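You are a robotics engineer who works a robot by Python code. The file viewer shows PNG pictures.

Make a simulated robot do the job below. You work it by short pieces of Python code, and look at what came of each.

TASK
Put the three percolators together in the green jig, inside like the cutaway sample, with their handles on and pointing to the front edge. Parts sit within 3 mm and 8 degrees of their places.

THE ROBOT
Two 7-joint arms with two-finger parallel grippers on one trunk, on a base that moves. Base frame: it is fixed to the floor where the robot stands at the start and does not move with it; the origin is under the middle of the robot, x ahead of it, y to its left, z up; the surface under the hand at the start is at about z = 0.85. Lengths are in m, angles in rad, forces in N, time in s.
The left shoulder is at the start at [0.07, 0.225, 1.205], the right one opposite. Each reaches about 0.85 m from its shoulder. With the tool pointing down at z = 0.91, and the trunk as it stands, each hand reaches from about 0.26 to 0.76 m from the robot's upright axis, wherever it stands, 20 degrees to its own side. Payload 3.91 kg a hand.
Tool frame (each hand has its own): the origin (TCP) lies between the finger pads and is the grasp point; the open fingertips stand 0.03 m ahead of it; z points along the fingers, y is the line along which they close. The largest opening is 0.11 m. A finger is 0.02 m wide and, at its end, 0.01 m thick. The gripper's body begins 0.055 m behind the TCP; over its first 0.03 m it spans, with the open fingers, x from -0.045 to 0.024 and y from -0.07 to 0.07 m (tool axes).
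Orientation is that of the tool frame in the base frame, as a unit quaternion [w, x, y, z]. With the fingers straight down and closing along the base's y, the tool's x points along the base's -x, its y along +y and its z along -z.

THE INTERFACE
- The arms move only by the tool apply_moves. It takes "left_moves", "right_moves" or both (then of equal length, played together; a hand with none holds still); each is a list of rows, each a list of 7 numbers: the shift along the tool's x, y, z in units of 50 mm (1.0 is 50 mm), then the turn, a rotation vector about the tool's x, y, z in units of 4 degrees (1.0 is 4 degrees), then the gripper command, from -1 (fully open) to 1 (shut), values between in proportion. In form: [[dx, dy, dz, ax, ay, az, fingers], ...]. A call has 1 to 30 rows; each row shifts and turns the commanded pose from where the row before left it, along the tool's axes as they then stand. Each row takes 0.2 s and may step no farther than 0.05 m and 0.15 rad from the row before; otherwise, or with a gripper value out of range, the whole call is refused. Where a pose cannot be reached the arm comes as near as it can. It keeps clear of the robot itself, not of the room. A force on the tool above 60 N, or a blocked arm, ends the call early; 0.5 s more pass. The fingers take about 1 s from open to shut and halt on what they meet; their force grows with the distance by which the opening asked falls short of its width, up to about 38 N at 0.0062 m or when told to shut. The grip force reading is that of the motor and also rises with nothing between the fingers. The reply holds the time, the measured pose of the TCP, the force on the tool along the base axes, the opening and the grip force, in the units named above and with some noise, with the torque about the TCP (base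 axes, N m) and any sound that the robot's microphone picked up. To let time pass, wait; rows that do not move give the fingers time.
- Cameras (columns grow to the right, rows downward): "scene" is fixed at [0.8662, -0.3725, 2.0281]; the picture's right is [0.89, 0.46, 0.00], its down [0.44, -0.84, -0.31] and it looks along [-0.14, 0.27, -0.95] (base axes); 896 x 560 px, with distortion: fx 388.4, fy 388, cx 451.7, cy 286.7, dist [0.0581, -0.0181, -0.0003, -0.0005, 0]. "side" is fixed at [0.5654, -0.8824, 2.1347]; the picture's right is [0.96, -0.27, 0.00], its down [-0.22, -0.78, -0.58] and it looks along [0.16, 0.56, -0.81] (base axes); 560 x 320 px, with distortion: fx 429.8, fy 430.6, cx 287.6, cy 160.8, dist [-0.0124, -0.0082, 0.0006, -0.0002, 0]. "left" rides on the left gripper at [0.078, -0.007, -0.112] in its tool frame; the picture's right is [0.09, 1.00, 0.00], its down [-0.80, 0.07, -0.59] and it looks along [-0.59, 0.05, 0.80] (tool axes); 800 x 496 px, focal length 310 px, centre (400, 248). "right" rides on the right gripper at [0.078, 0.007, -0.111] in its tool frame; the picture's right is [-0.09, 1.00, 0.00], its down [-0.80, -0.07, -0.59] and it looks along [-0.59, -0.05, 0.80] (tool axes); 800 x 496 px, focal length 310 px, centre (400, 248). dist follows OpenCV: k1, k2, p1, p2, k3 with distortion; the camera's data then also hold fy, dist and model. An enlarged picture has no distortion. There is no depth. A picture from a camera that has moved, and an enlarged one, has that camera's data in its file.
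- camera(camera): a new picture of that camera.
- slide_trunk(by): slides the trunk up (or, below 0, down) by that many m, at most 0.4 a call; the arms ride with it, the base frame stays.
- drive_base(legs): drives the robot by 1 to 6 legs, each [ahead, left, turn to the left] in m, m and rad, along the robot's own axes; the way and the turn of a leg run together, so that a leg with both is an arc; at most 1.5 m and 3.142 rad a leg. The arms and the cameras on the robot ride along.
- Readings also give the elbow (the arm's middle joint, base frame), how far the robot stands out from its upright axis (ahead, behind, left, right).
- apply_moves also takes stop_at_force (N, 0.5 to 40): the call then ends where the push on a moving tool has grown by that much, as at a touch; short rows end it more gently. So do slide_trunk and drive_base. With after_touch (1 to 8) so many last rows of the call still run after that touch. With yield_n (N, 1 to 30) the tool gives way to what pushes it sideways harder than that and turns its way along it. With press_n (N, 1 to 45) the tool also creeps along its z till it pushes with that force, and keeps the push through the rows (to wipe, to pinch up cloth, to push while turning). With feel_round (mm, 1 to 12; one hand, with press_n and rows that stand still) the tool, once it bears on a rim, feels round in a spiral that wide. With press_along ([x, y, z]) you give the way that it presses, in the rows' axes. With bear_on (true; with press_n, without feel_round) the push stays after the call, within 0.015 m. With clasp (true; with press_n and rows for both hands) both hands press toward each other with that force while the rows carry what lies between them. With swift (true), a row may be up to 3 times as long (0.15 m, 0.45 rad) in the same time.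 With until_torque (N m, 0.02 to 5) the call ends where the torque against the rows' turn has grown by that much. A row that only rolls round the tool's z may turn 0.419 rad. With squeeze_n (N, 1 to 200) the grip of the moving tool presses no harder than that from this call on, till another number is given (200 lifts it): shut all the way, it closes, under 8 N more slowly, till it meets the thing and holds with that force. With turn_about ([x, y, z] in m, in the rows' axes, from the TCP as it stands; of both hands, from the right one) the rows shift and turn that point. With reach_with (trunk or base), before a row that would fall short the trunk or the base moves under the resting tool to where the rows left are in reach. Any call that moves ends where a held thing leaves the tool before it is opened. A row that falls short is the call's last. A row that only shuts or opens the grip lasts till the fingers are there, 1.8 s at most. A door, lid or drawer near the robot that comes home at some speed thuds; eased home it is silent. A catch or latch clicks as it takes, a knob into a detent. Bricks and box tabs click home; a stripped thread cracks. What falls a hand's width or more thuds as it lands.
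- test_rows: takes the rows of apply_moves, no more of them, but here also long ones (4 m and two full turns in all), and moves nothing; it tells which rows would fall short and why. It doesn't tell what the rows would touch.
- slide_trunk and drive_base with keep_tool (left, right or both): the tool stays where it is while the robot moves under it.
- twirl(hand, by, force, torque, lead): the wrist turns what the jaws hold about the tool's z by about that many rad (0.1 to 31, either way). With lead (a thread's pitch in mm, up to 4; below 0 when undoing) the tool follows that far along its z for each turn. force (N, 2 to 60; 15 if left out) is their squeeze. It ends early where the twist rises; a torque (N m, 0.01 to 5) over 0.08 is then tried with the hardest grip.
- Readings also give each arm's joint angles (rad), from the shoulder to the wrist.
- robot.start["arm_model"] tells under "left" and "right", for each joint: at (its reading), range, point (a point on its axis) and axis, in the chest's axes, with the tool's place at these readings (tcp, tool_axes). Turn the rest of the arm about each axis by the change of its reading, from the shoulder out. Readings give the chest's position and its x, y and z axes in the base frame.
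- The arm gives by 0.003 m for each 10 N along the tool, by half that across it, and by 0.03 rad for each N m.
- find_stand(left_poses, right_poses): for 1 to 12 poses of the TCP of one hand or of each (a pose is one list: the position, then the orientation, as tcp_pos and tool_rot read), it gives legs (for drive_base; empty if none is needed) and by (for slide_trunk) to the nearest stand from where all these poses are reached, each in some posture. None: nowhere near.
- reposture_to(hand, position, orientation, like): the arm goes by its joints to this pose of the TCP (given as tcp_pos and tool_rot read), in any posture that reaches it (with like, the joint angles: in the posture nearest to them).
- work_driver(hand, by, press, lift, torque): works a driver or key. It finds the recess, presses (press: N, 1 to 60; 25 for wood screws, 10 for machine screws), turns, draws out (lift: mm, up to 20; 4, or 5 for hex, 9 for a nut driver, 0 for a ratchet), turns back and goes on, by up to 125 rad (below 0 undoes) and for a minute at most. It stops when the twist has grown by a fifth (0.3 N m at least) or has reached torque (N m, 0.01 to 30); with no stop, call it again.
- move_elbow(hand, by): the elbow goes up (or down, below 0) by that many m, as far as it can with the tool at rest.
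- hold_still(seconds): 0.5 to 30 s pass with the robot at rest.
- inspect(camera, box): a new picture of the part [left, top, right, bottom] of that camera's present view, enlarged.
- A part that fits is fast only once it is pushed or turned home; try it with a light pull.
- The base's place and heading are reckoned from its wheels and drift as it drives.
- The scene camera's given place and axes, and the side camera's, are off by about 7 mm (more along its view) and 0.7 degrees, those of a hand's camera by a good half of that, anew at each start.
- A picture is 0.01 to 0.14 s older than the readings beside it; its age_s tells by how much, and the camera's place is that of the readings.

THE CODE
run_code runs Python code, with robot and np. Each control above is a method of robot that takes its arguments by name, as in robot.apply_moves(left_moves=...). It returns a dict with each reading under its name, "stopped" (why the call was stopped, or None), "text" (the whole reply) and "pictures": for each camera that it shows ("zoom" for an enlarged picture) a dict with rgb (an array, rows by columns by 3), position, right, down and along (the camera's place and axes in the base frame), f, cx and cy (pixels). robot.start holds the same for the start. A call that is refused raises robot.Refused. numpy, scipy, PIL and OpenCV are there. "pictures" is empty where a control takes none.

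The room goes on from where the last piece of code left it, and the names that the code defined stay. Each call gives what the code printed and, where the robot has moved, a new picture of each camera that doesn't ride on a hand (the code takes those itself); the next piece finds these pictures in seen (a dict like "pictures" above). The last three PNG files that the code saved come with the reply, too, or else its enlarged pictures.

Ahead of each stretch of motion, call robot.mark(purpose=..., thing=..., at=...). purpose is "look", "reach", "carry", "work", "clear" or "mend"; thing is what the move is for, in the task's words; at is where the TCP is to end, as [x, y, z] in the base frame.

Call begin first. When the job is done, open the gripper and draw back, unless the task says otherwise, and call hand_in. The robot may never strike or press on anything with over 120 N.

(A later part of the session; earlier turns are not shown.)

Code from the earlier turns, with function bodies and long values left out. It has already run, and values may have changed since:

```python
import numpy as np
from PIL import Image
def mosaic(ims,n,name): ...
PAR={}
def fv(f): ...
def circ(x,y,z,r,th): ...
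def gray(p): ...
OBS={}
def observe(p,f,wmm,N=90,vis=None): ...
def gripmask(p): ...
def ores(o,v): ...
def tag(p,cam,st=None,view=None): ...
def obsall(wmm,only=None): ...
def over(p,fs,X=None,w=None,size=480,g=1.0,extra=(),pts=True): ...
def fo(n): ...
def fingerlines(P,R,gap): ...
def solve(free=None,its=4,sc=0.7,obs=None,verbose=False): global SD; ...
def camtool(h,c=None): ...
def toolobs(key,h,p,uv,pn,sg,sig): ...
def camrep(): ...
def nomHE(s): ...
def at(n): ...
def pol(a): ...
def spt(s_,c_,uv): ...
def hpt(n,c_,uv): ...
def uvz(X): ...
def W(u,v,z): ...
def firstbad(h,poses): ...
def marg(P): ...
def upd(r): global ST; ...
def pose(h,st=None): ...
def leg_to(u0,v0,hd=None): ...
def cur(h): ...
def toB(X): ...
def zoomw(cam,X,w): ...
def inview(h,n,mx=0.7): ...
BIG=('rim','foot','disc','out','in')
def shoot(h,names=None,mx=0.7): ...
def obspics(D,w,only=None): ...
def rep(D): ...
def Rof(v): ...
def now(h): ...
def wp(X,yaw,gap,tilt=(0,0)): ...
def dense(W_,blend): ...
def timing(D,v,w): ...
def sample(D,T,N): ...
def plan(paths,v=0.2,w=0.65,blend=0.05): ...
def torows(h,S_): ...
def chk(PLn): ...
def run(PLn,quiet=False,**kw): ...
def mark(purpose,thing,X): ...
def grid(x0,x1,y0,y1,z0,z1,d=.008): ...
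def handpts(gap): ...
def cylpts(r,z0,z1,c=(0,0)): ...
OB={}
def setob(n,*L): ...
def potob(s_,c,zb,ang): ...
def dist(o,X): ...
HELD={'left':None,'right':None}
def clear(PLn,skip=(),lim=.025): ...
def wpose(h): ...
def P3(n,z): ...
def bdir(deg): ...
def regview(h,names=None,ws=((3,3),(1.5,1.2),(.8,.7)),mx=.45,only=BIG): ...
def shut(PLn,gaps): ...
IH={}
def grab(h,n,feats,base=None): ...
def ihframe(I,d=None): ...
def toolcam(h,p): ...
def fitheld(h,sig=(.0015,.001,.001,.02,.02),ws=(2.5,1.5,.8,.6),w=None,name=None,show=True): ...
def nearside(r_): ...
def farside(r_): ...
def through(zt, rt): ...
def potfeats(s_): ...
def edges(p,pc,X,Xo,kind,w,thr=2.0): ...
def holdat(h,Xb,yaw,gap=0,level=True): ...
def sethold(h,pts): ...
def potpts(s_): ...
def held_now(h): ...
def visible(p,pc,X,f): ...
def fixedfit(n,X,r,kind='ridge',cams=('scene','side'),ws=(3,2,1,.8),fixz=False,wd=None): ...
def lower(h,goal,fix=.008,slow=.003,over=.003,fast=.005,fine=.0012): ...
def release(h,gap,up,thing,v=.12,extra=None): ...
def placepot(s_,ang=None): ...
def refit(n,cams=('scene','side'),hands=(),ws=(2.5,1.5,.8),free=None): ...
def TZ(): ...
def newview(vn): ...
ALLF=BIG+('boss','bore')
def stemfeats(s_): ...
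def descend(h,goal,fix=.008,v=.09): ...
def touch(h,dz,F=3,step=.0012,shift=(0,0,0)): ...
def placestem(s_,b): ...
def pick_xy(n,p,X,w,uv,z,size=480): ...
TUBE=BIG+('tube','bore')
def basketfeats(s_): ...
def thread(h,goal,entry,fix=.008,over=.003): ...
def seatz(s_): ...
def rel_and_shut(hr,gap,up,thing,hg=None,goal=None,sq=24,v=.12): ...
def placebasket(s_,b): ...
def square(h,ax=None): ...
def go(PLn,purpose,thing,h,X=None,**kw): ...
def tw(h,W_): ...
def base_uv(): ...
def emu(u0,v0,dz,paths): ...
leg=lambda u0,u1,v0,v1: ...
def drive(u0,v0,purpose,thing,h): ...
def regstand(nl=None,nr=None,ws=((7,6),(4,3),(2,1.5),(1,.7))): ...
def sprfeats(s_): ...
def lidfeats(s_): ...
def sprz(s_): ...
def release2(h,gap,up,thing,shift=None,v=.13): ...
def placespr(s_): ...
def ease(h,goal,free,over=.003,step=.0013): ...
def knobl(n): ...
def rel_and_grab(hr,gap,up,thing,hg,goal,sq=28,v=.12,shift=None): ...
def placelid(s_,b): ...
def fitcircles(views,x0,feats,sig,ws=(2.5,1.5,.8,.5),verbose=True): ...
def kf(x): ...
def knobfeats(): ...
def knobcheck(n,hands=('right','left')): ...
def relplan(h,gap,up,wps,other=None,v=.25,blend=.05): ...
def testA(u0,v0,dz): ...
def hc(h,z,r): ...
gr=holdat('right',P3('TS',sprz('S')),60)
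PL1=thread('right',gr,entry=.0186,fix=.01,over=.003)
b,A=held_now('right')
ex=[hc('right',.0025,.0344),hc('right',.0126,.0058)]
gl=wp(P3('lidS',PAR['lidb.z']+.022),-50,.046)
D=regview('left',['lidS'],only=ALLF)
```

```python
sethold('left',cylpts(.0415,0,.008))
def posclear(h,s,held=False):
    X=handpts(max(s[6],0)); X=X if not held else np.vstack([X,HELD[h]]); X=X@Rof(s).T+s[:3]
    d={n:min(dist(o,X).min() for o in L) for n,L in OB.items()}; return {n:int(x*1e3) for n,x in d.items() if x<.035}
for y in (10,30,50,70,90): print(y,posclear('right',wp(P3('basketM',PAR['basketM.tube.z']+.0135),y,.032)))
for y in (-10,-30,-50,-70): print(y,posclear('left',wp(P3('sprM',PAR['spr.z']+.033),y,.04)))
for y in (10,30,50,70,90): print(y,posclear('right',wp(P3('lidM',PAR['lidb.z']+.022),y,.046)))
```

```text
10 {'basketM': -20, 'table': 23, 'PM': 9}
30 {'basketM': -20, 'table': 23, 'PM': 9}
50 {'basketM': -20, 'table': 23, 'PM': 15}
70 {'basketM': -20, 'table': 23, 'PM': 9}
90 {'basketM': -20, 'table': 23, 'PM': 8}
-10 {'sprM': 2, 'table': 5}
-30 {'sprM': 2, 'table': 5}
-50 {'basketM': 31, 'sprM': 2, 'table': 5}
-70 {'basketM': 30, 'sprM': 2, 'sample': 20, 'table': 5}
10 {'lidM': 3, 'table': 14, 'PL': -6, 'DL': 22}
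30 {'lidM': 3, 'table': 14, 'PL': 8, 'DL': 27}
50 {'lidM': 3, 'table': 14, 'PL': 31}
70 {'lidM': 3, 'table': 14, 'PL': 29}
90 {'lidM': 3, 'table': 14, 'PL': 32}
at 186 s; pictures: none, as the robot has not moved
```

```python
l0=now('left'); gl=holdat('left',P3('PS',PAR['PS.rim.z']+.010),-62); gr=wp(P3('basketM',.97),50,.032)
PL1=plan({'left':[l0+np.r_[0,0,.05,0,0,0,0],wp(W(.485,.19,1.045),-55,0),wp(W(.515,.04,1.045),-61,0),gl],'right':[wp(W(.60,-.035,1.055),56,.03),wp(W(.668,-.09,1.035),51,.032),gr]},v=.22,blend=.03)
clear(PL1)
r=go(PL1,'carry','small lid','left')
D=regview('left',['PS','PM','basketM']); D2=regview('right',['basketM','sprM'],only=TUBE)
fitheld('left',sig=(.001,.001,.0005,.004,.004),show=False)
b,A=held_now('left'); print('lid off',(uvz(b-P3('PS',PAR['PS.rim.z']))*1e3).round(1),A[:,2].round(4))
ex=[hc('left',PAR['lid.z']-TZ(),.0414),hc('left',PAR['lidb.z']-TZ(),.0068)]
mosaic([over(zoomw('left',P3('PS',.97),.14),fo('PS'),P3('PS',.975),.12,800,.7,extra=ex),over(D2['basketM'],fo('basketM'),None,None,800,.7)],2,'a1.png')
```

```text
left near: {'hand-table': '16mm@0', 'held-table': '-0mm@0', 'held-PS': '10mm@11'}
right near: {}
hand-hand 0.091
left uvz [0.5182 0.0183 1.0246] err mm [-0.4 -0.5 -2.3] deg [ 0.06 -0.06  0.41] gap 0.0225 grip 23.2 F [-0.5, 0.7, 0.1] q [1.784, 0.75, -2.012, 2.328, -1.25, -0.086, 2.026]
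right uvz [ 0.6679 -0.0929  0.971 ] err mm [-3.2  1.4  1. ] deg [ 0.11 -0.11  0.2 ] gap 0.032 grip 0.0 F [-0.9, 0.4, -0.2] q [1.667, -0.007, -2.073, 1.384, -1.089, 0.187, 2.101]
t 189.3 stopped None ["left joints allow a turn about the tool's z of: [5.061, -1.047]", "right joints allow a turn about the tool's z of: [1.047, -5.411]"] chest z 1.3409
left view [0. 0. 0. 0. 0. 0.] {'PS': [], 'PM': [], 'basketM': []}
right view [-2.22  0.08  1.26  0.17  0.51 -0.19] {'basketM': [(59, 0.32), (42, 0.87), (32, 0.34)], 'sprM': [(27, 0.13)]}
left lidS base in tool mm [-0.1  0.1 46.3] axis [ 0.0037  0.0029 -1.    ] chg [-0.1  0.  -0.2 -0.2 -6. ] sd [0.1 0.  0.1 2.6 3.1] [(63, 0.79), (47, 0.64), (25, 0.8)]
lid off [-0.7 -0.5  8. ] [0.0028 0.005  1.    ]
at 189 s; pictures: scene, side, a1.png
```

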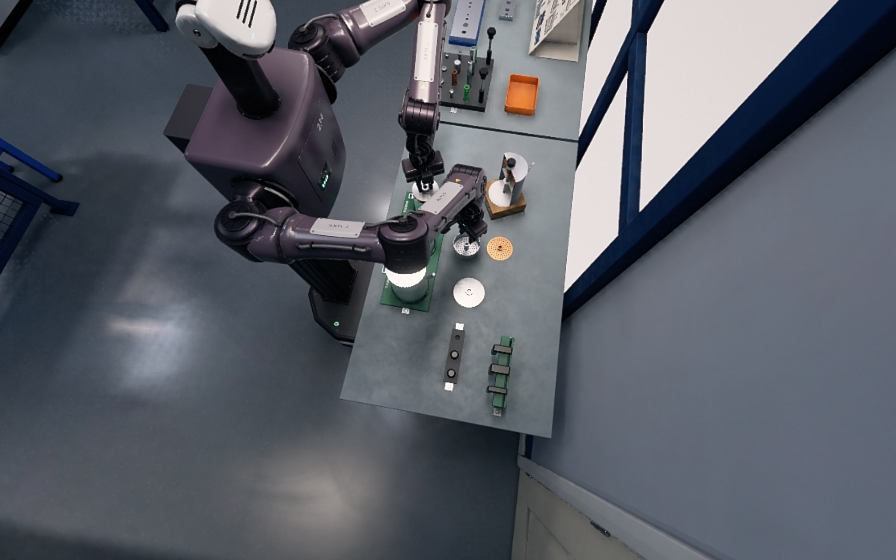

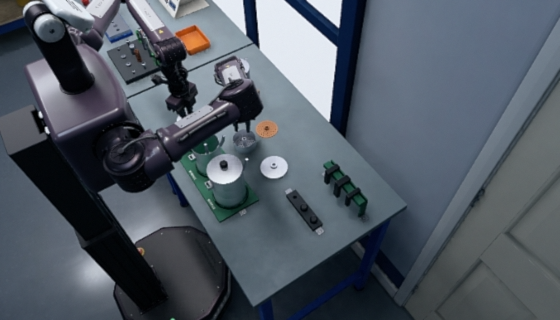

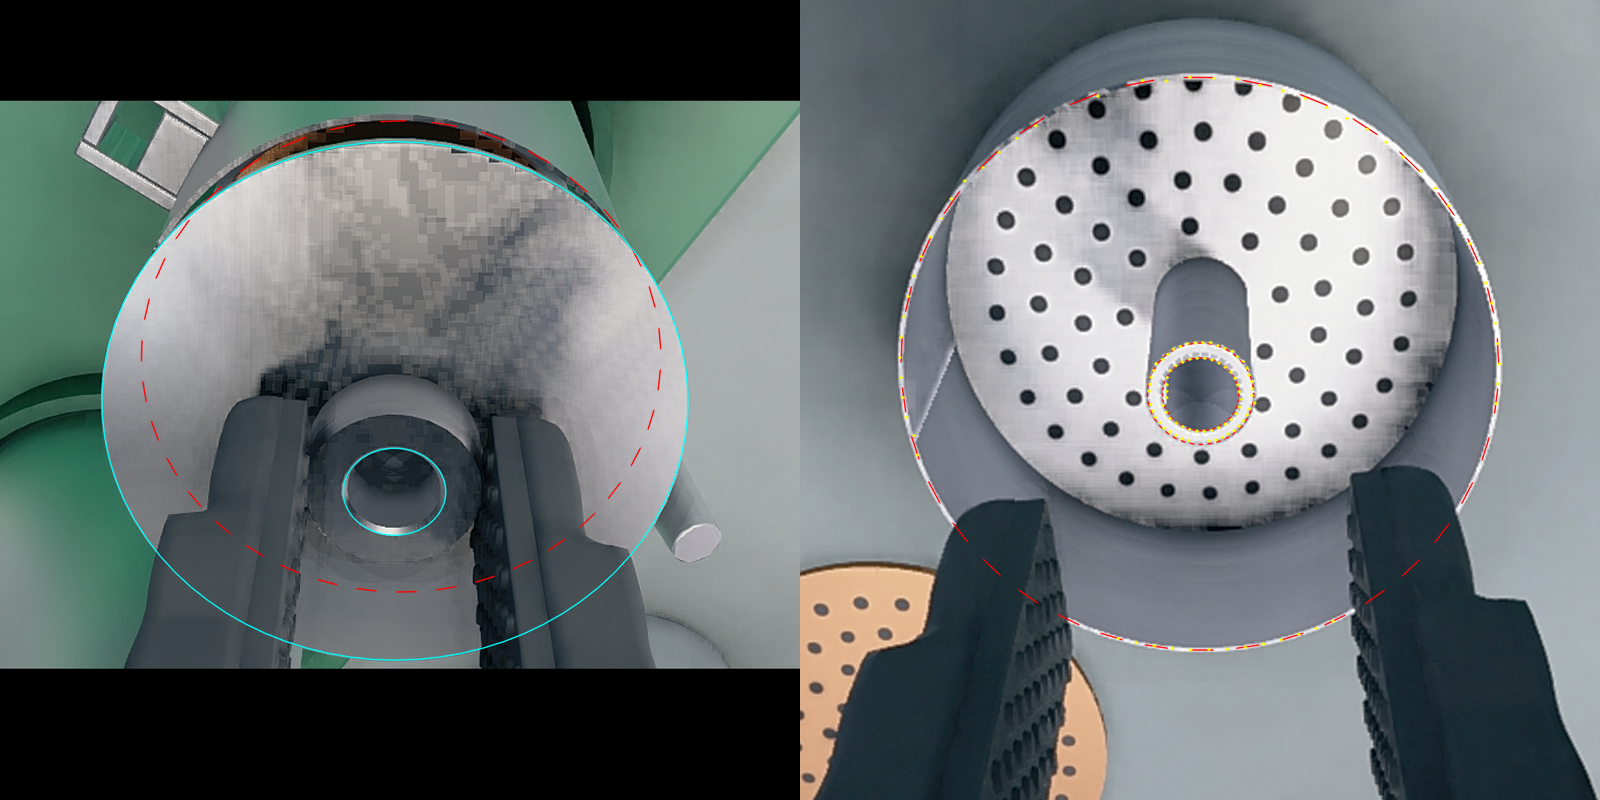

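```python
print({n:fo(n) for n in ('ringS','ringM','PS','DL')})
a=robot.camera(camera='right')['pictures']['right']; b_=robot.camera(camera='left')['pictures']['left']
Image.fromarray(np.hstack([b_['rgb'],a['rgb']])).save('a1.png')
```

```text
{'ringS': ['ringS.out', 'ringS.in', 'ringS.floor'], 'ringM': ['ringM.out', 'ringM.in', 'ringM.floor'], 'PS': ['PS.rim'], 'DL': ['DL.disc', 'DL.boss', 'DL.bore']}
at 189 s; pictures: a1.png
```

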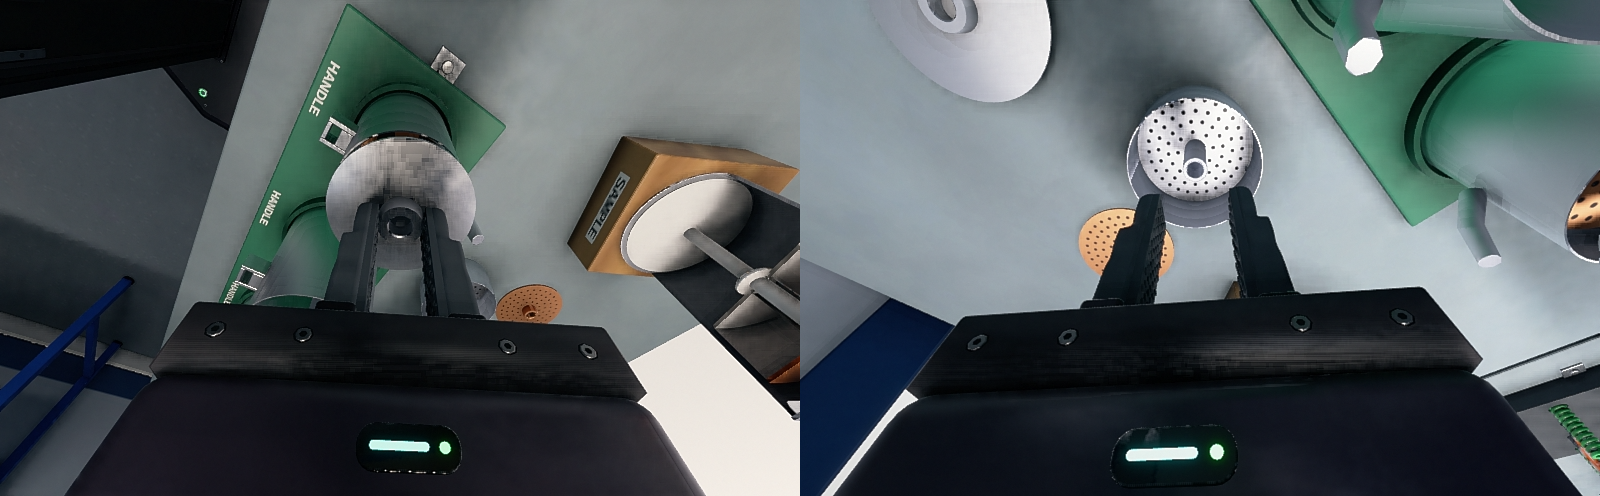

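```python
D=regview('left',['ringS','ringM','sprM','PS'],only=BIG)
print(BIG)
b,A=held_now('left'); print('lid off',(uvz(b-P3('PS',PAR['PS.rim.z']))*1e3).round(1),A[:,2].round(4))
ex=[hc('left',PAR['lid.z']-TZ(),.0414)]
pz=zoomw('left',P3('PS',.97)+W(-.015,.03,0),.09)
mosaic([over(pz,fo('PS'),P3('PS',.97)+W(-.015,.03,0),.08,900,.7,extra=ex),over(D['ringS'],fo('ringS'),None,None,900,.7)],2,'a1.png')
```

```text
left view [ 0.74  0.78  0.21 -0.08  1.71  0.07] {'ringS': [(31, 0.23), (36, 0.1)], 'ringM': [(14, 0.07), (16, 0.07)], 'sprM': [], 'PS': [(13, 2.11)]}
('rim', 'foot', 'disc', 'out', 'in')
lid off [ 0.6 -0.6  8.3] [0.0018 0.004  1.    ]
at 189 s; pictures: a1.png
```

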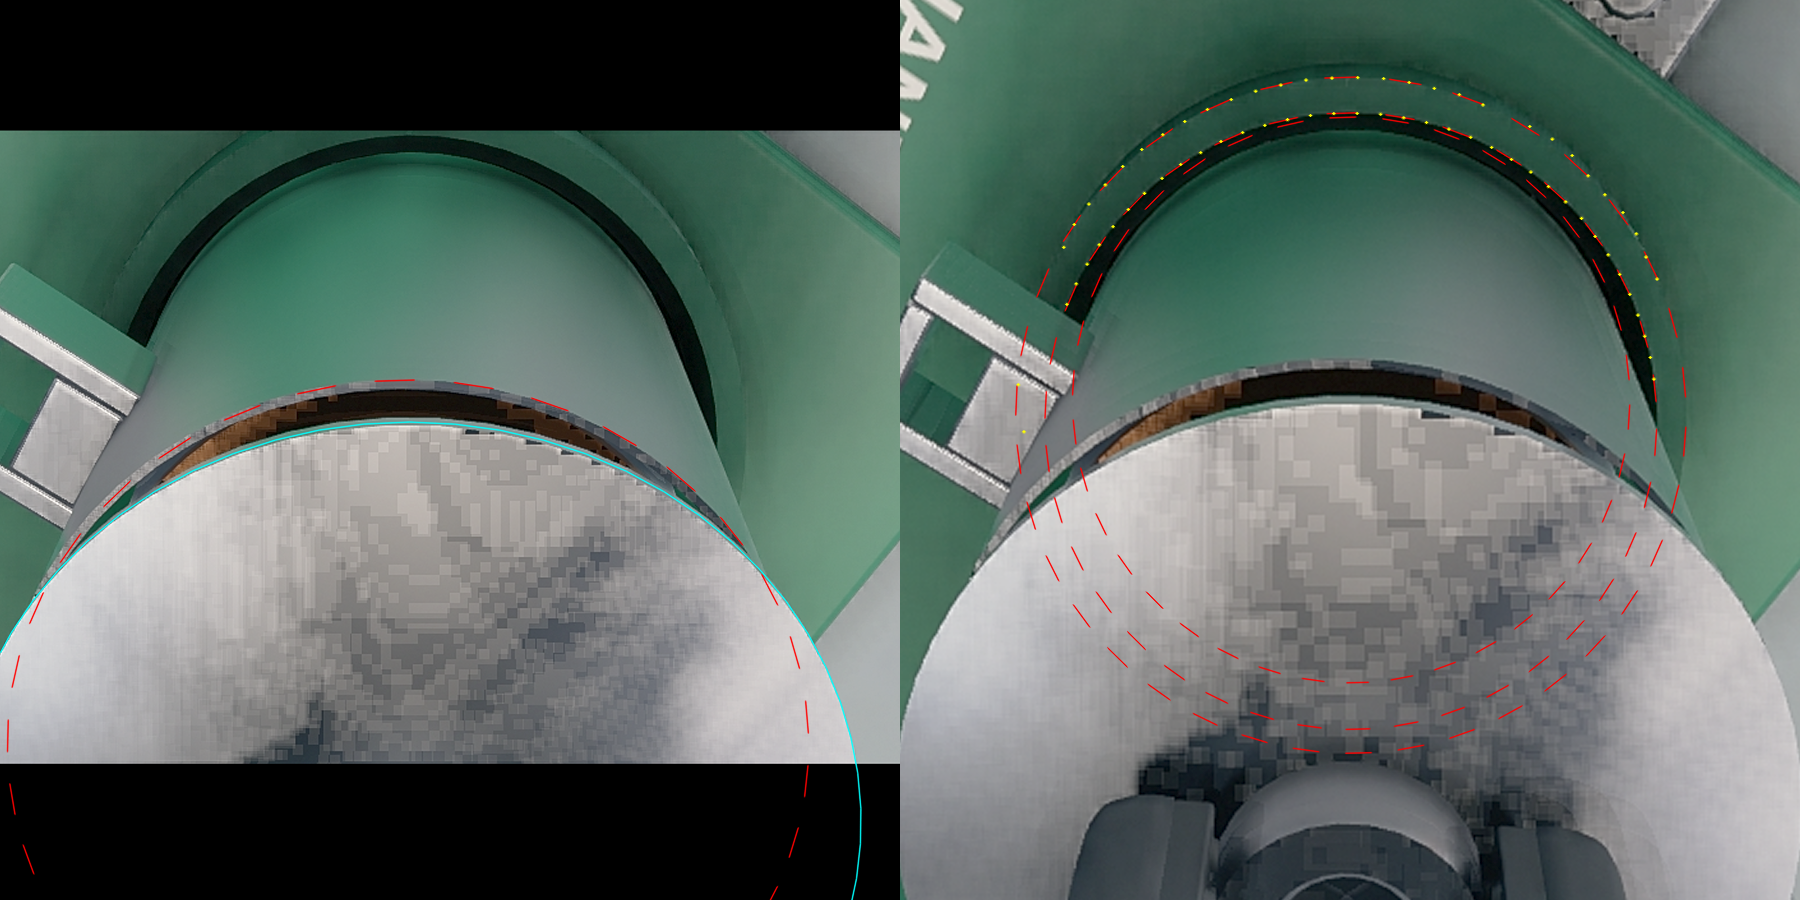

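```python
gl=holdat('left',P3('PS',PAR['PS.rim.z']-.007)+W(.0002,-.0003,0),-62)
PL1=ease('left',gl,free=.0083); print(len(PL1['left']))
r=go(PL1,'carry','small lid','left',X=gl,stop_at_force=4)
D=regview('left',['ringS','ringM'],only=BIG)
fitheld('left',sig=(.001,.001,.0005,.004,.004),show=False)
b,A=held_now('left'); print('lid off',(uvz(b-P3('PS',PAR['PS.rim.z']-.007))*1e3).round(1),A[:,2].round(4))
ex=[hc('left',PAR['lid.z']-TZ(),.0414)]
mosaic([over(zoomw('left',P3('PS',.97),.14),fo('PS'),P3('PS',.97),.12,800,.7,extra=ex),over(zoomw('right',P3('PS',.97)+W(.03,0,0),.1),fo('PS'),P3('PS',.97)+W(.03,0,0),.1,800,.7,extra=ex)],2,'a1.png')
```

```text
12
left uvz [0.5186 0.0181 1.0076] err mm [-0.3 -0.2  1.5] deg [-0.41 -0.23 -0.21] gap 0.0225 grip 22.0 F [0.7, -0.2, -1.0] q [1.744, 0.742, -2.035, 2.307, -1.227, -0.14, 2.002]
t 192.4 stopped stopped in row 12 (left hand): the force on the tool changed by as much as was asked; the commanded pose now lies on the row's line, as far along as the tool got ["left joints allow a turn about the tool's z of: [5.061, -1.047]", "stopped in row 12 (left hand): the force on the tool changed by as much as was asked; the commanded pose now lies on the row's line, as far along as the tool got"] chest z 1.3409
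left view [ 1.2   0.93 -0.86 -0.44  0.45 -0.05] {'ringS': [(25, 0.12), (36, 0.09)], 'ringM': [(15, 0.07), (18, 0.09)]}
left lidS base in tool mm [-0.2  0.  46.4] axis [ 0.0039  0.0009 -1.    ] chg [-0.2 -0.   0.1 -2.  -0.3] sd [0.1 0.  0.1 2.8 3. ] [(61, 0.53), (46, 0.56), (27, 1.0)]
lid off [ 1.3 -0.5 -0.8] [-0.0058  0.0028  1.    ]
at 192 s; pictures: scene, side, a1.png
```

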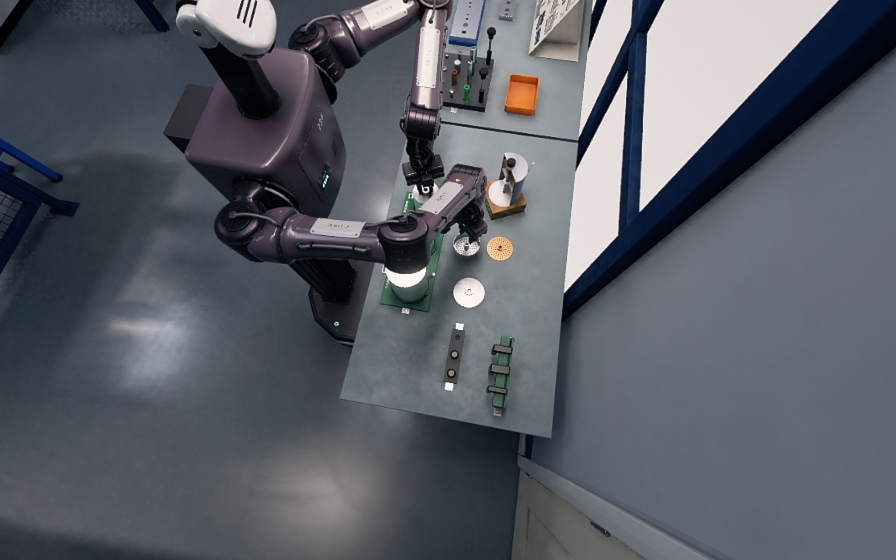

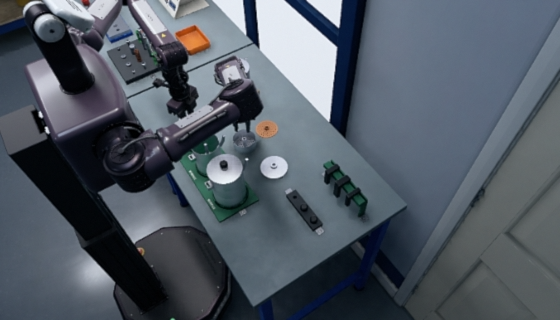

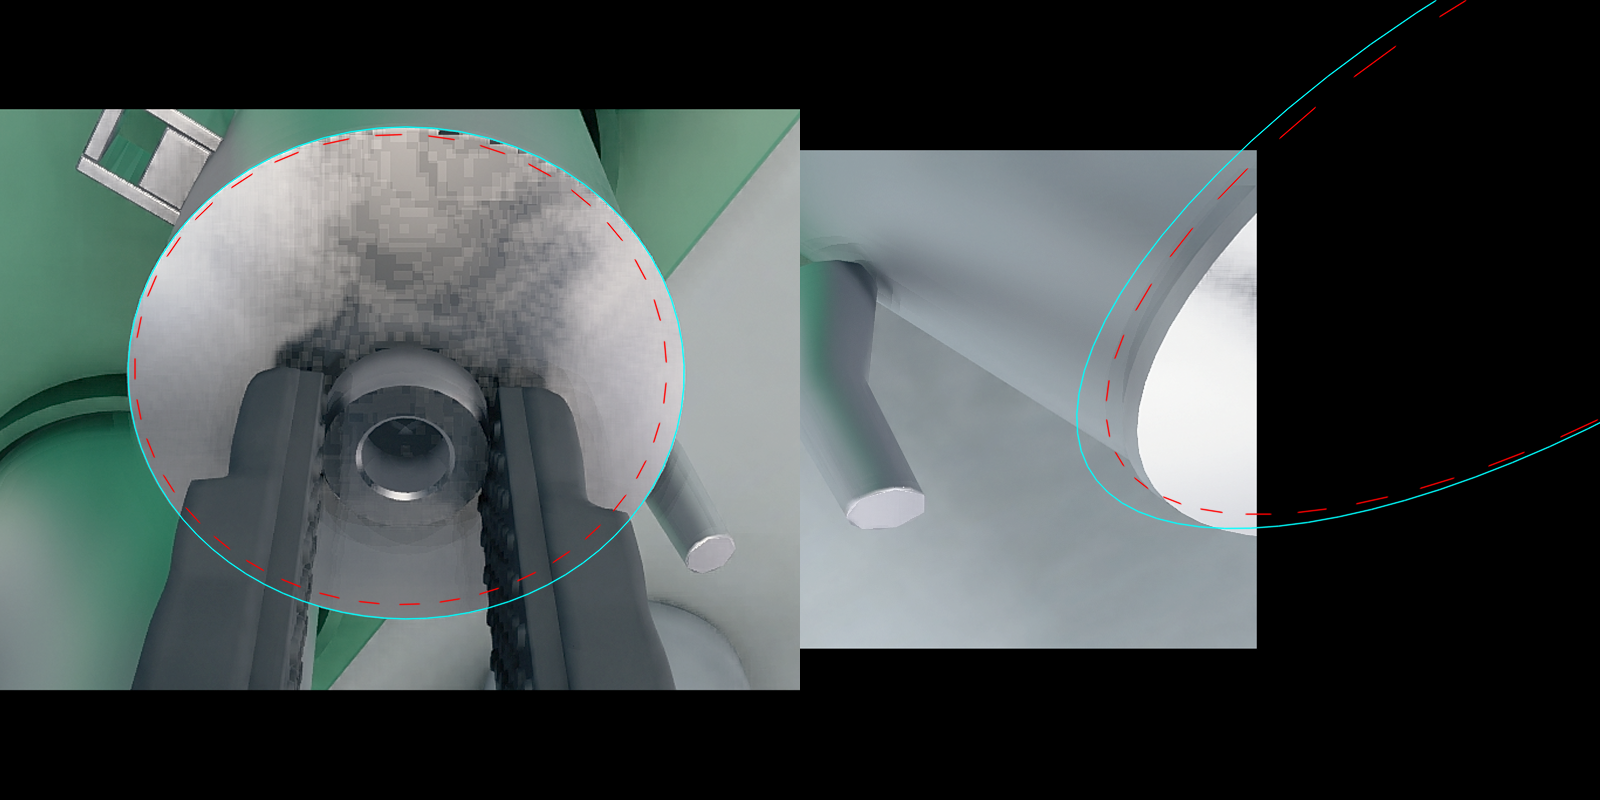

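```python
bS,_=held_now('left')
D2=regview('right',['basketM','sprM'],only=TUBE)
gr=wp(P3('basketM',PAR['basketM.tube.z']+.0135),50,.032)
print((uvz(now('right')[:3]-gr[:3])*1e3).round(1))
r=rel_and_grab('left',.04,.05,'small lid','right',gr,sq=28); placelid('S',(bS+P3('PS',0))/2)
D2=regview('right',['basketM','sprM'],only=TUBE)
grab('right','basketM',basketfeats('M')); print((IH['right']['o']*1e3).round(1),IH['right']['A'][:,2].round(4))
D=regview('left',['ringS','ringM','PM'],only=BIG)
ps=refit('DS',cams=(),hands=('left',))
print('lid-pot',(uvz(P3('DS',0)-P3('PS',0))*1e3).round(1),PAR['DS.disc.z']-PAR['PS.rim.z'],PAR['DS.boss.z']-PAR['PS.rim.z'])
mosaic([over(ps[0],fo('DS'),None,None,800,.7),over(D2['basketM'],fo('basketM'),None,None,800,.7)],2,'a1.png')
```

```text
right view [-2.32  0.06  1.31  0.21  0.75 -0.29] {'basketM': [(59, 0.36), (42, 0.86), (32, 0.35)], 'sprM': [(27, 0.13)]}
[-1.1  0.6 65.8]
left uvz [0.5183 0.0195 1.0591] err mm [-1.5  1.   0.2] deg [-0.09 -0.02  0.14] gap 0.0394 grip 0.1 F [-0.1, 0.2, -1.2] q [1.913, 0.763, -2.011, 2.384, -1.258, 0.021, 2.059]
right uvz [ 0.6702 -0.0936  0.9046] err mm [-0.9  0.7  0.5] deg [ 0.18  0.09 -0.02] gap 0.0152 grip 24.6 F [-0.4, 0.3, 0.2] q [1.524, -0.054, -2.145, 1.25, -1.007, 0.122, 2.044]
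t 195.8 stopped None ["left joints allow a turn about the tool's z of: [5.061, -0.873]", "right joints allow a turn about the tool's z of: [1.396, -5.411]"] chest z 1.3422
right view [-0.76 -0.51  0.7   0.54 -2.6   2.05] {'basketM': [(47, 0.53), (19, 0.85), (20, 0.22)], 'sprM': [(17, 0.77)]}
[-0.1 -0.1 53.1] [-0.001  -0.0006 -1.    ]
left view [ 0.5   0.12  0.89 -0.18  1.39 -1.19] {'ringS': [(26, 0.19), (37, 0.08)], 'ringM': [(14, 0.13), (20, 0.07)], 'PM': []}
DS [0.52   0.0188 0.9701] [('left', 64, 0.16), ('left', 85, 0.72), ('left', 33, 1.72)]
lid-pot [1.2 0.  0. ] -0.00019365135530624578 0.014376937059327077
at 196 s; pictures: scene, side, a1.png
```

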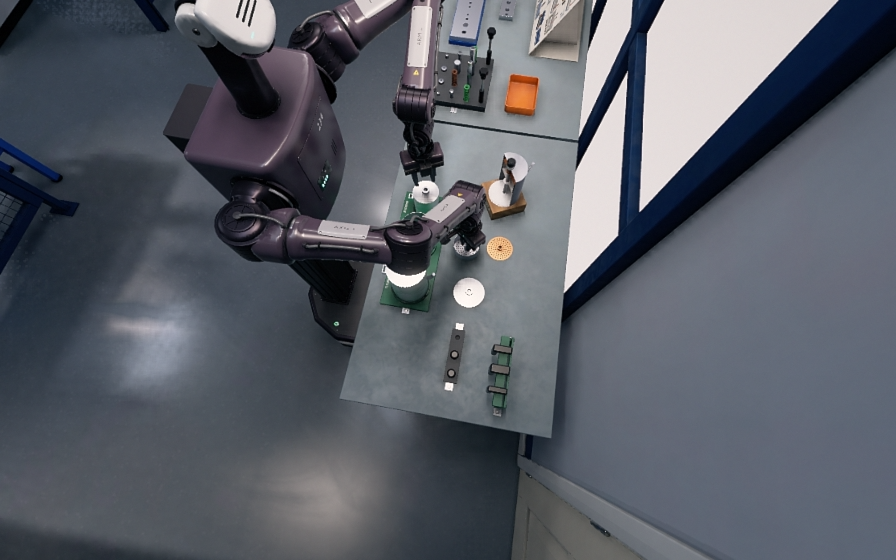

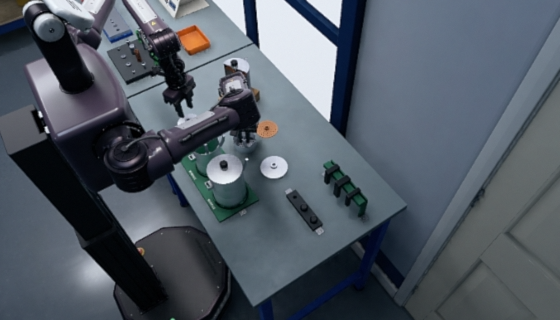

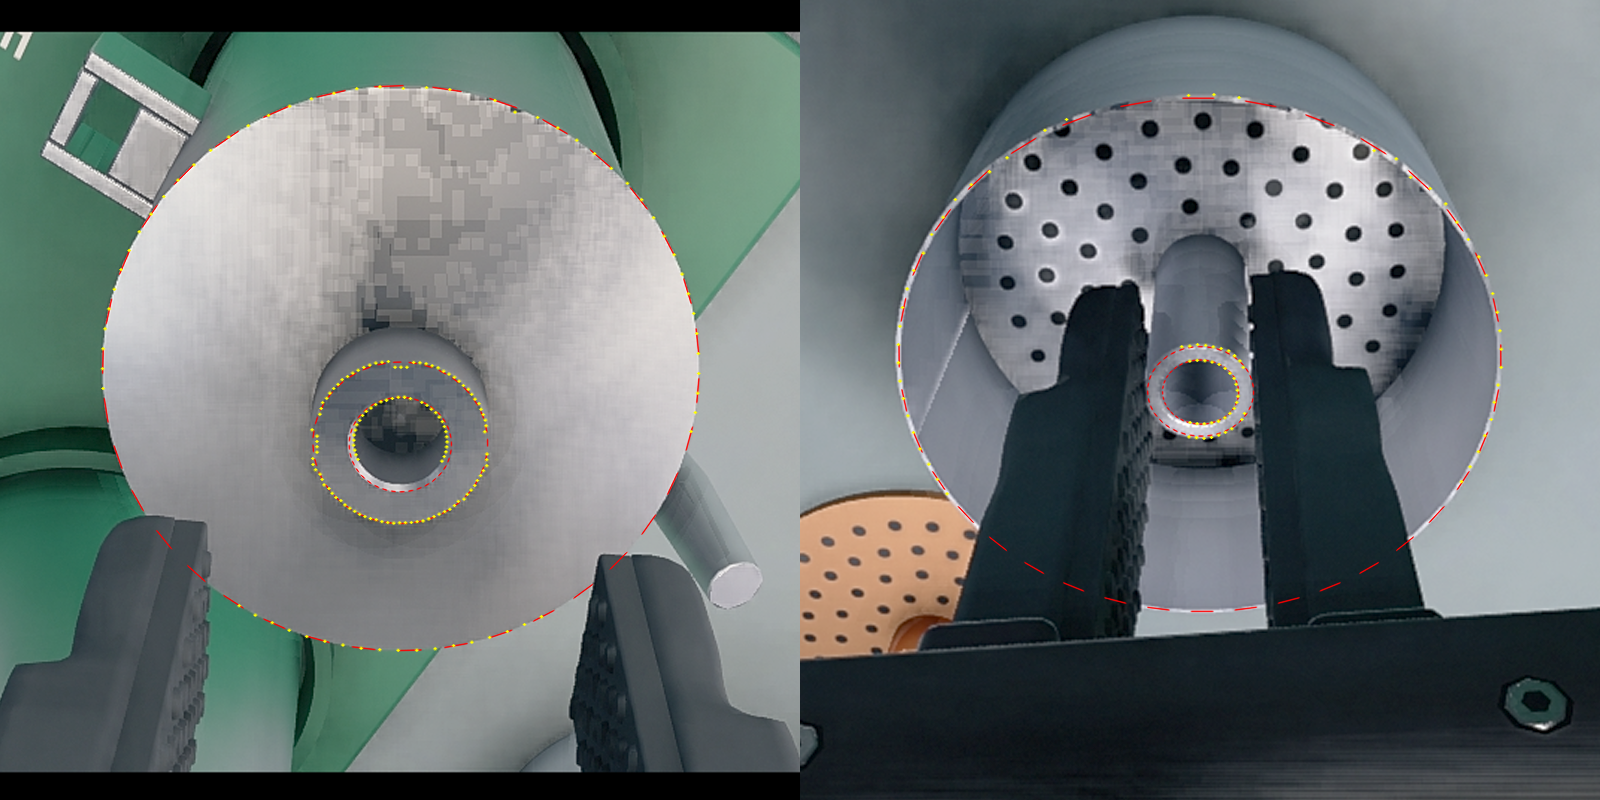

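```python
sethold('right',cylpts(.0425,0,.042))
def stagger(paths,delay={},v=.22,blend=.03):
    out={h:plan({h:W_},v=v[h] if isinstance(v,dict) else v,blend=blend)[h] for h,W_ in paths.items()}
    for h,d in delay.items(): out[h]=np.vstack([now(h)]*d+[out[h]])
    N=max(len(s) for s in out.values())
    return {h:np.vstack([s]+[s[-1]]*(N-len(s))) for h,s in out.items()}
r0=now('right'); gr=holdat('right',P3('TM',1.002),52); gl=wp(P3('sprM',.965),-35,.04)
PL1=stagger({'right':[r0+np.r_[0,0,.165,0,0,0,0],wp(W(.53,-.11,1.072),52,0),gr],'left':[wp(W(.56,.09,1.12),-55,.04),wp(W(.68,.07,1.14),-45,.04),wp(W(.775,-.055,1.11),-36,.04),gl]},v={'right':.22,'left':.17},blend=.04)
clear(PL1,lim=.035); chk(PL1)
```

```text
right near: {'hand-table': '23mm@0', 'hand-PM': '15mm@0', 'held-sprM': '24mm@0', 'held-table': '-0mm@0', 'held-PM': '12mm@10'}
left near: {}
hand-hand 0.053
{'right': 18, 'left': 18} every row is in reach
at 196 s; pictures: scene, side
```

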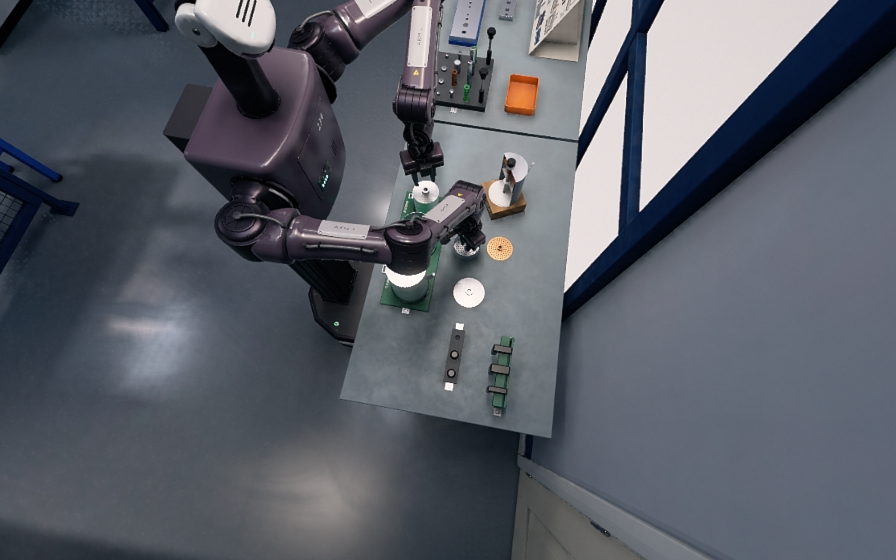

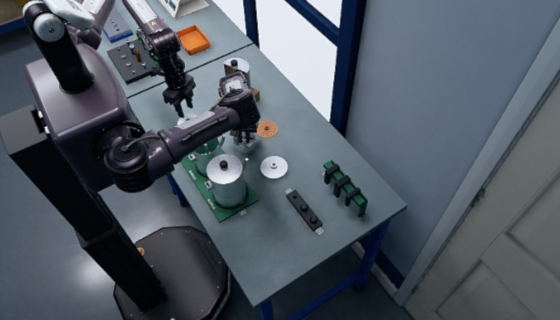

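```python
r=go(PL1,'carry','middle basket','right')
D=regview('left',['sprM'],only=ALLF); D2=regview('right',['PM','DS','ringM','ringS'])
fitheld('right',sig=(.001,.001,.0007,.01,.006),show=True)
b,A=held_now('right'); print('basket off',(uvz(b-P3('TM',PAR['TM.top.z']))*1e3).round(1),A[:,2].round(4))
ex=[hc('right',.042,.0421),hc('right',0,.0425)]
mosaic([over(zoomw('right',P3('PM',1.0),.2),fo('PM')+fo('TM'),P3('PM',1.0),.16,800,.7,extra=ex),over(D['sprM'],fo('sprM'),None,None,800,.7)],2,'a1.png')
```

```text
right uvz [ 0.5166 -0.1098  1.057 ] err mm [-2.   1.3  1.9] deg [-0.07  0.03 -0.11] gap 0.0152 grip 24.9 F [-0.6, 0.6, -0.9] q [1.874, 0.134, -1.887, 2.066, -1.192, 0.131, 2.567]
left uvz [ 0.7797 -0.0748  0.9652] err mm [-0.6 -0.4  0.2] deg [ 0.16  0.49 -0.16] gap 0.0394 grip 0.0 F [0.1, 0.1, -0.5] q [1.62, 0.068, -2.138, 1.028, -1.1, 0.312, 1.991]
t 200.5 stopped None ["left joints allow a turn about the tool's z of: [5.236, -1.222]", "right joints allow a turn about the tool's z of: [0.524, -5.061]"] chest z 1.3416
left view [ 1.04 -0.44 -0.11  0.33  0.65  0.3 ] {'sprM': [(74, 0.12), (35, 1.21), (51, 0.3)]}
right view [-2.09 -1.83  3.11 -0.08 -0.83  0.54] {'PM': [(34, 0.97)], 'DS': [(23, 0.35)], 'ringM': [(27, 0.24), (30, 0.33)], 'ringS': [(11, 1.31)]}
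right basketM base in tool mm [-1.1 -0.1 52.9] axis [ 0.0213 -0.0067 -0.9998] chg [ -1.   -0.1  -0.2  -6.1 -22.3] sd [0.1 0.1 0.1 2.4 1.8] [(67, 0.43), (34, 0.43)]
basket off [ 0.7  0.7 15.6] [-0.0042 -0.0235  0.9997]
at 200 s; pictures: scene, side, held_right.png, a1.png
```

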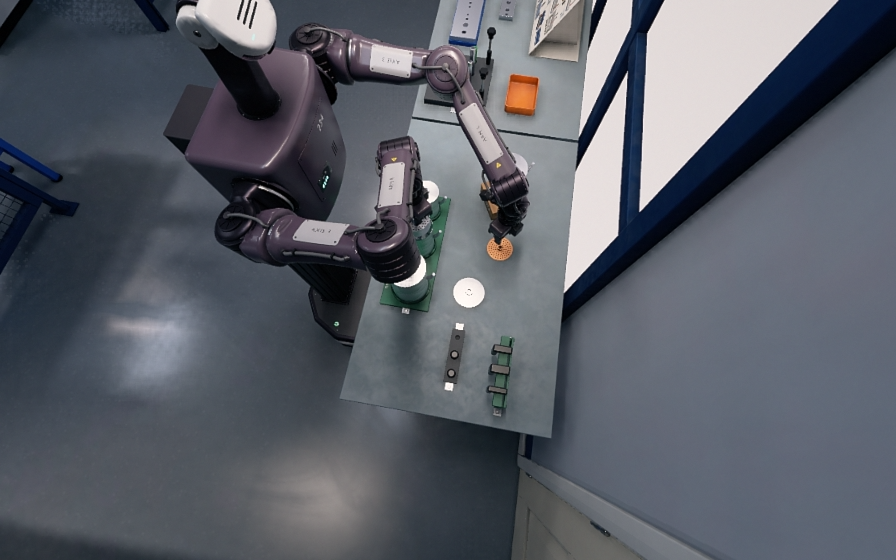

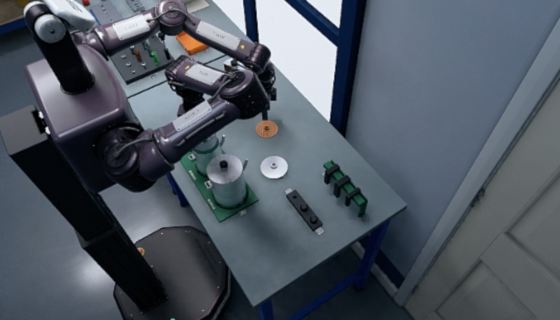

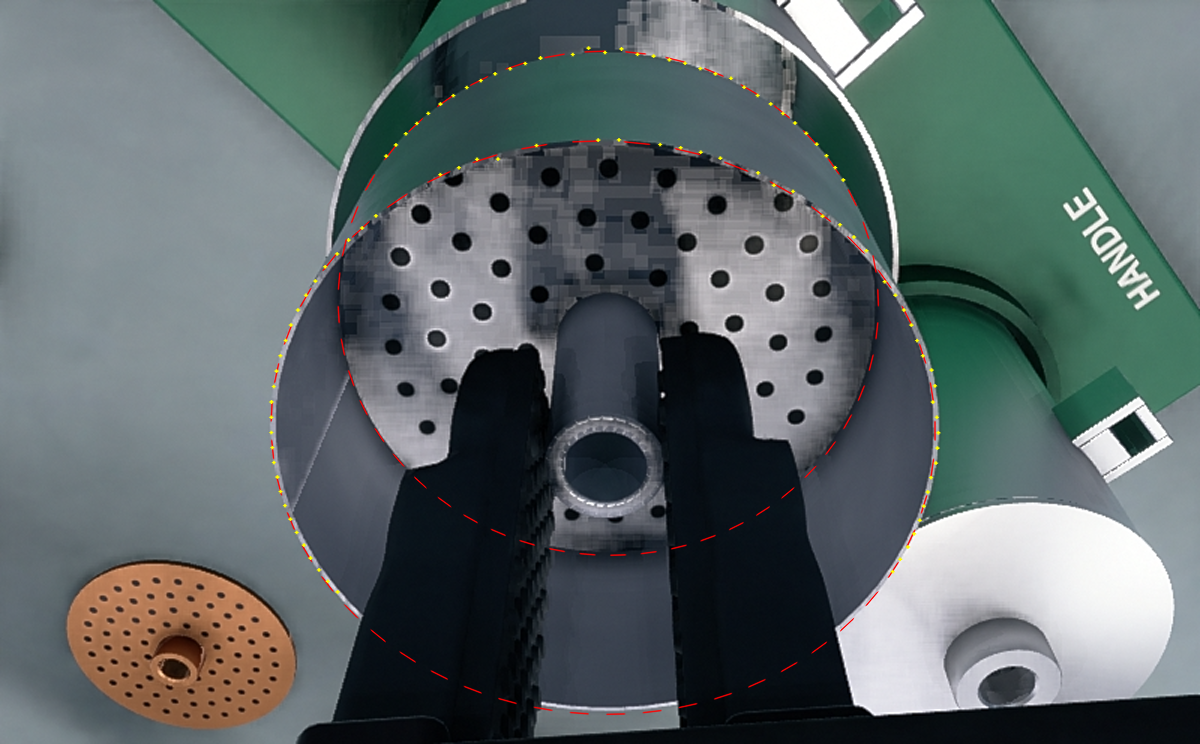

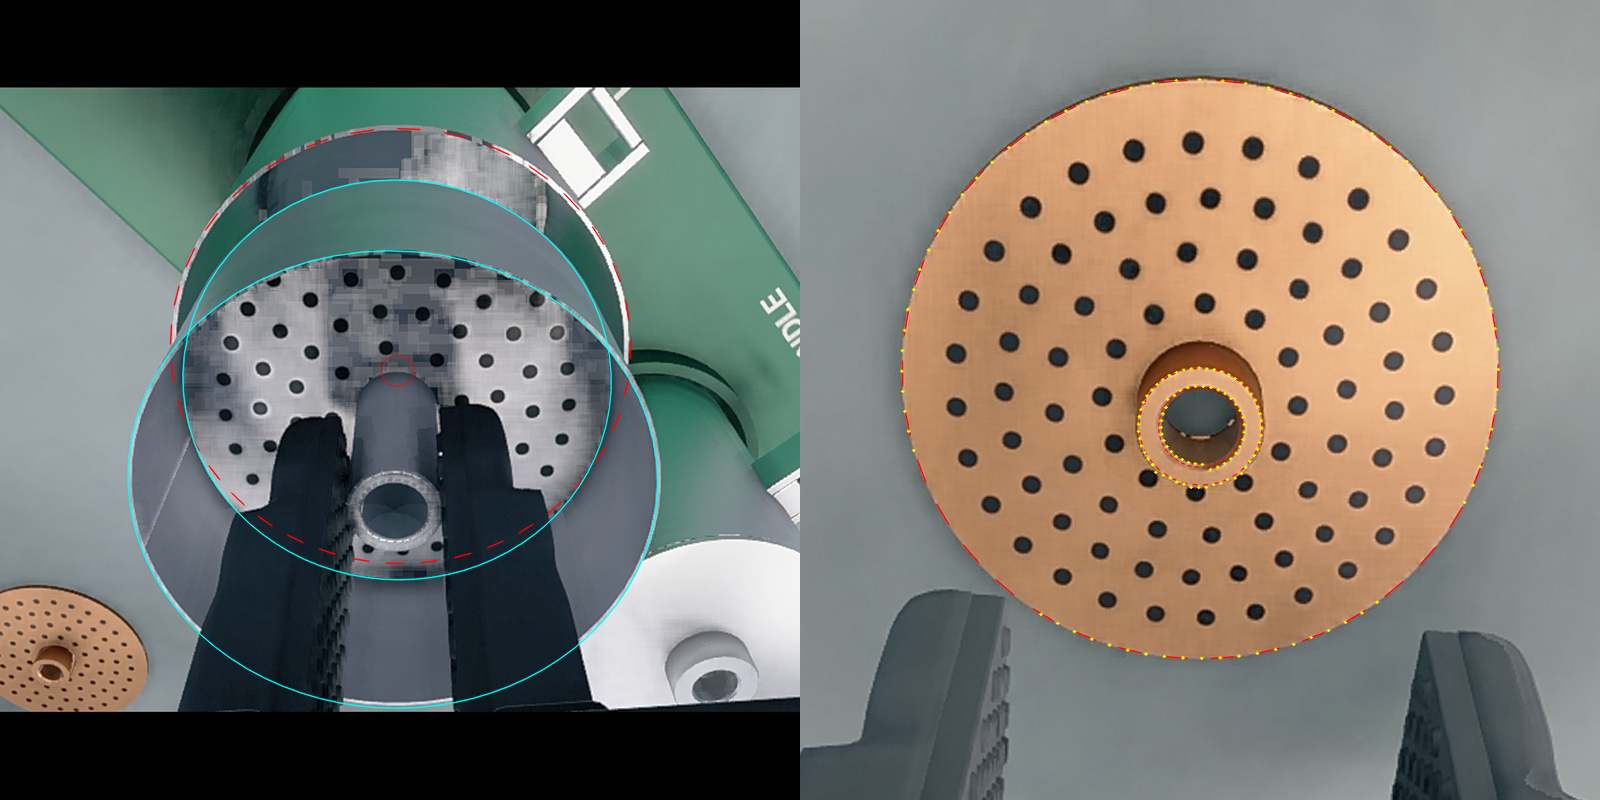

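```python
vn=cur('right')[1]
for k in range(6): PAR[f'vw.{vn}.{k}']=0.
for key in [k for k,o in OBS.items() if o['p'].get('view')==vn]: OBS.pop(key)
D2=regview('right',['PM','sprM','ringM'])
square('right',0.0); I=IH['right']; I['o']=np.array([-.0001,-.0001,.0531])
b,A=held_now('right'); print('basket off',(uvz(b-P3('TM',PAR['TM.top.z']))*1e3).round(1),A[:,2].round(4))
ex=[hc('right',.042,.0421),hc('right',0,.0425),hc('right',.040,.0076),hc('right',.0015,.0076)]
pz=zoomw('right',P3('PM',1.015),.17)
mosaic([over(pz,fo('PM')+fo('TM'),P3('PM',1.012),.125,1300,.7,extra=ex)],1,'a1.png')
```

```text
right view [-1.98 -0.26 -0.04 -1.35 -0.74  0.63] {'PM': [(37, 0.08)], 'sprM': [(44, 0.08)], 'ringM': [(27, 0.17), (29, 0.07)]}
basket off [-0.3 -0.2 18.9] [-0.0035 -0.0024  1.    ]
at 200 s; pictures: a1.png
```

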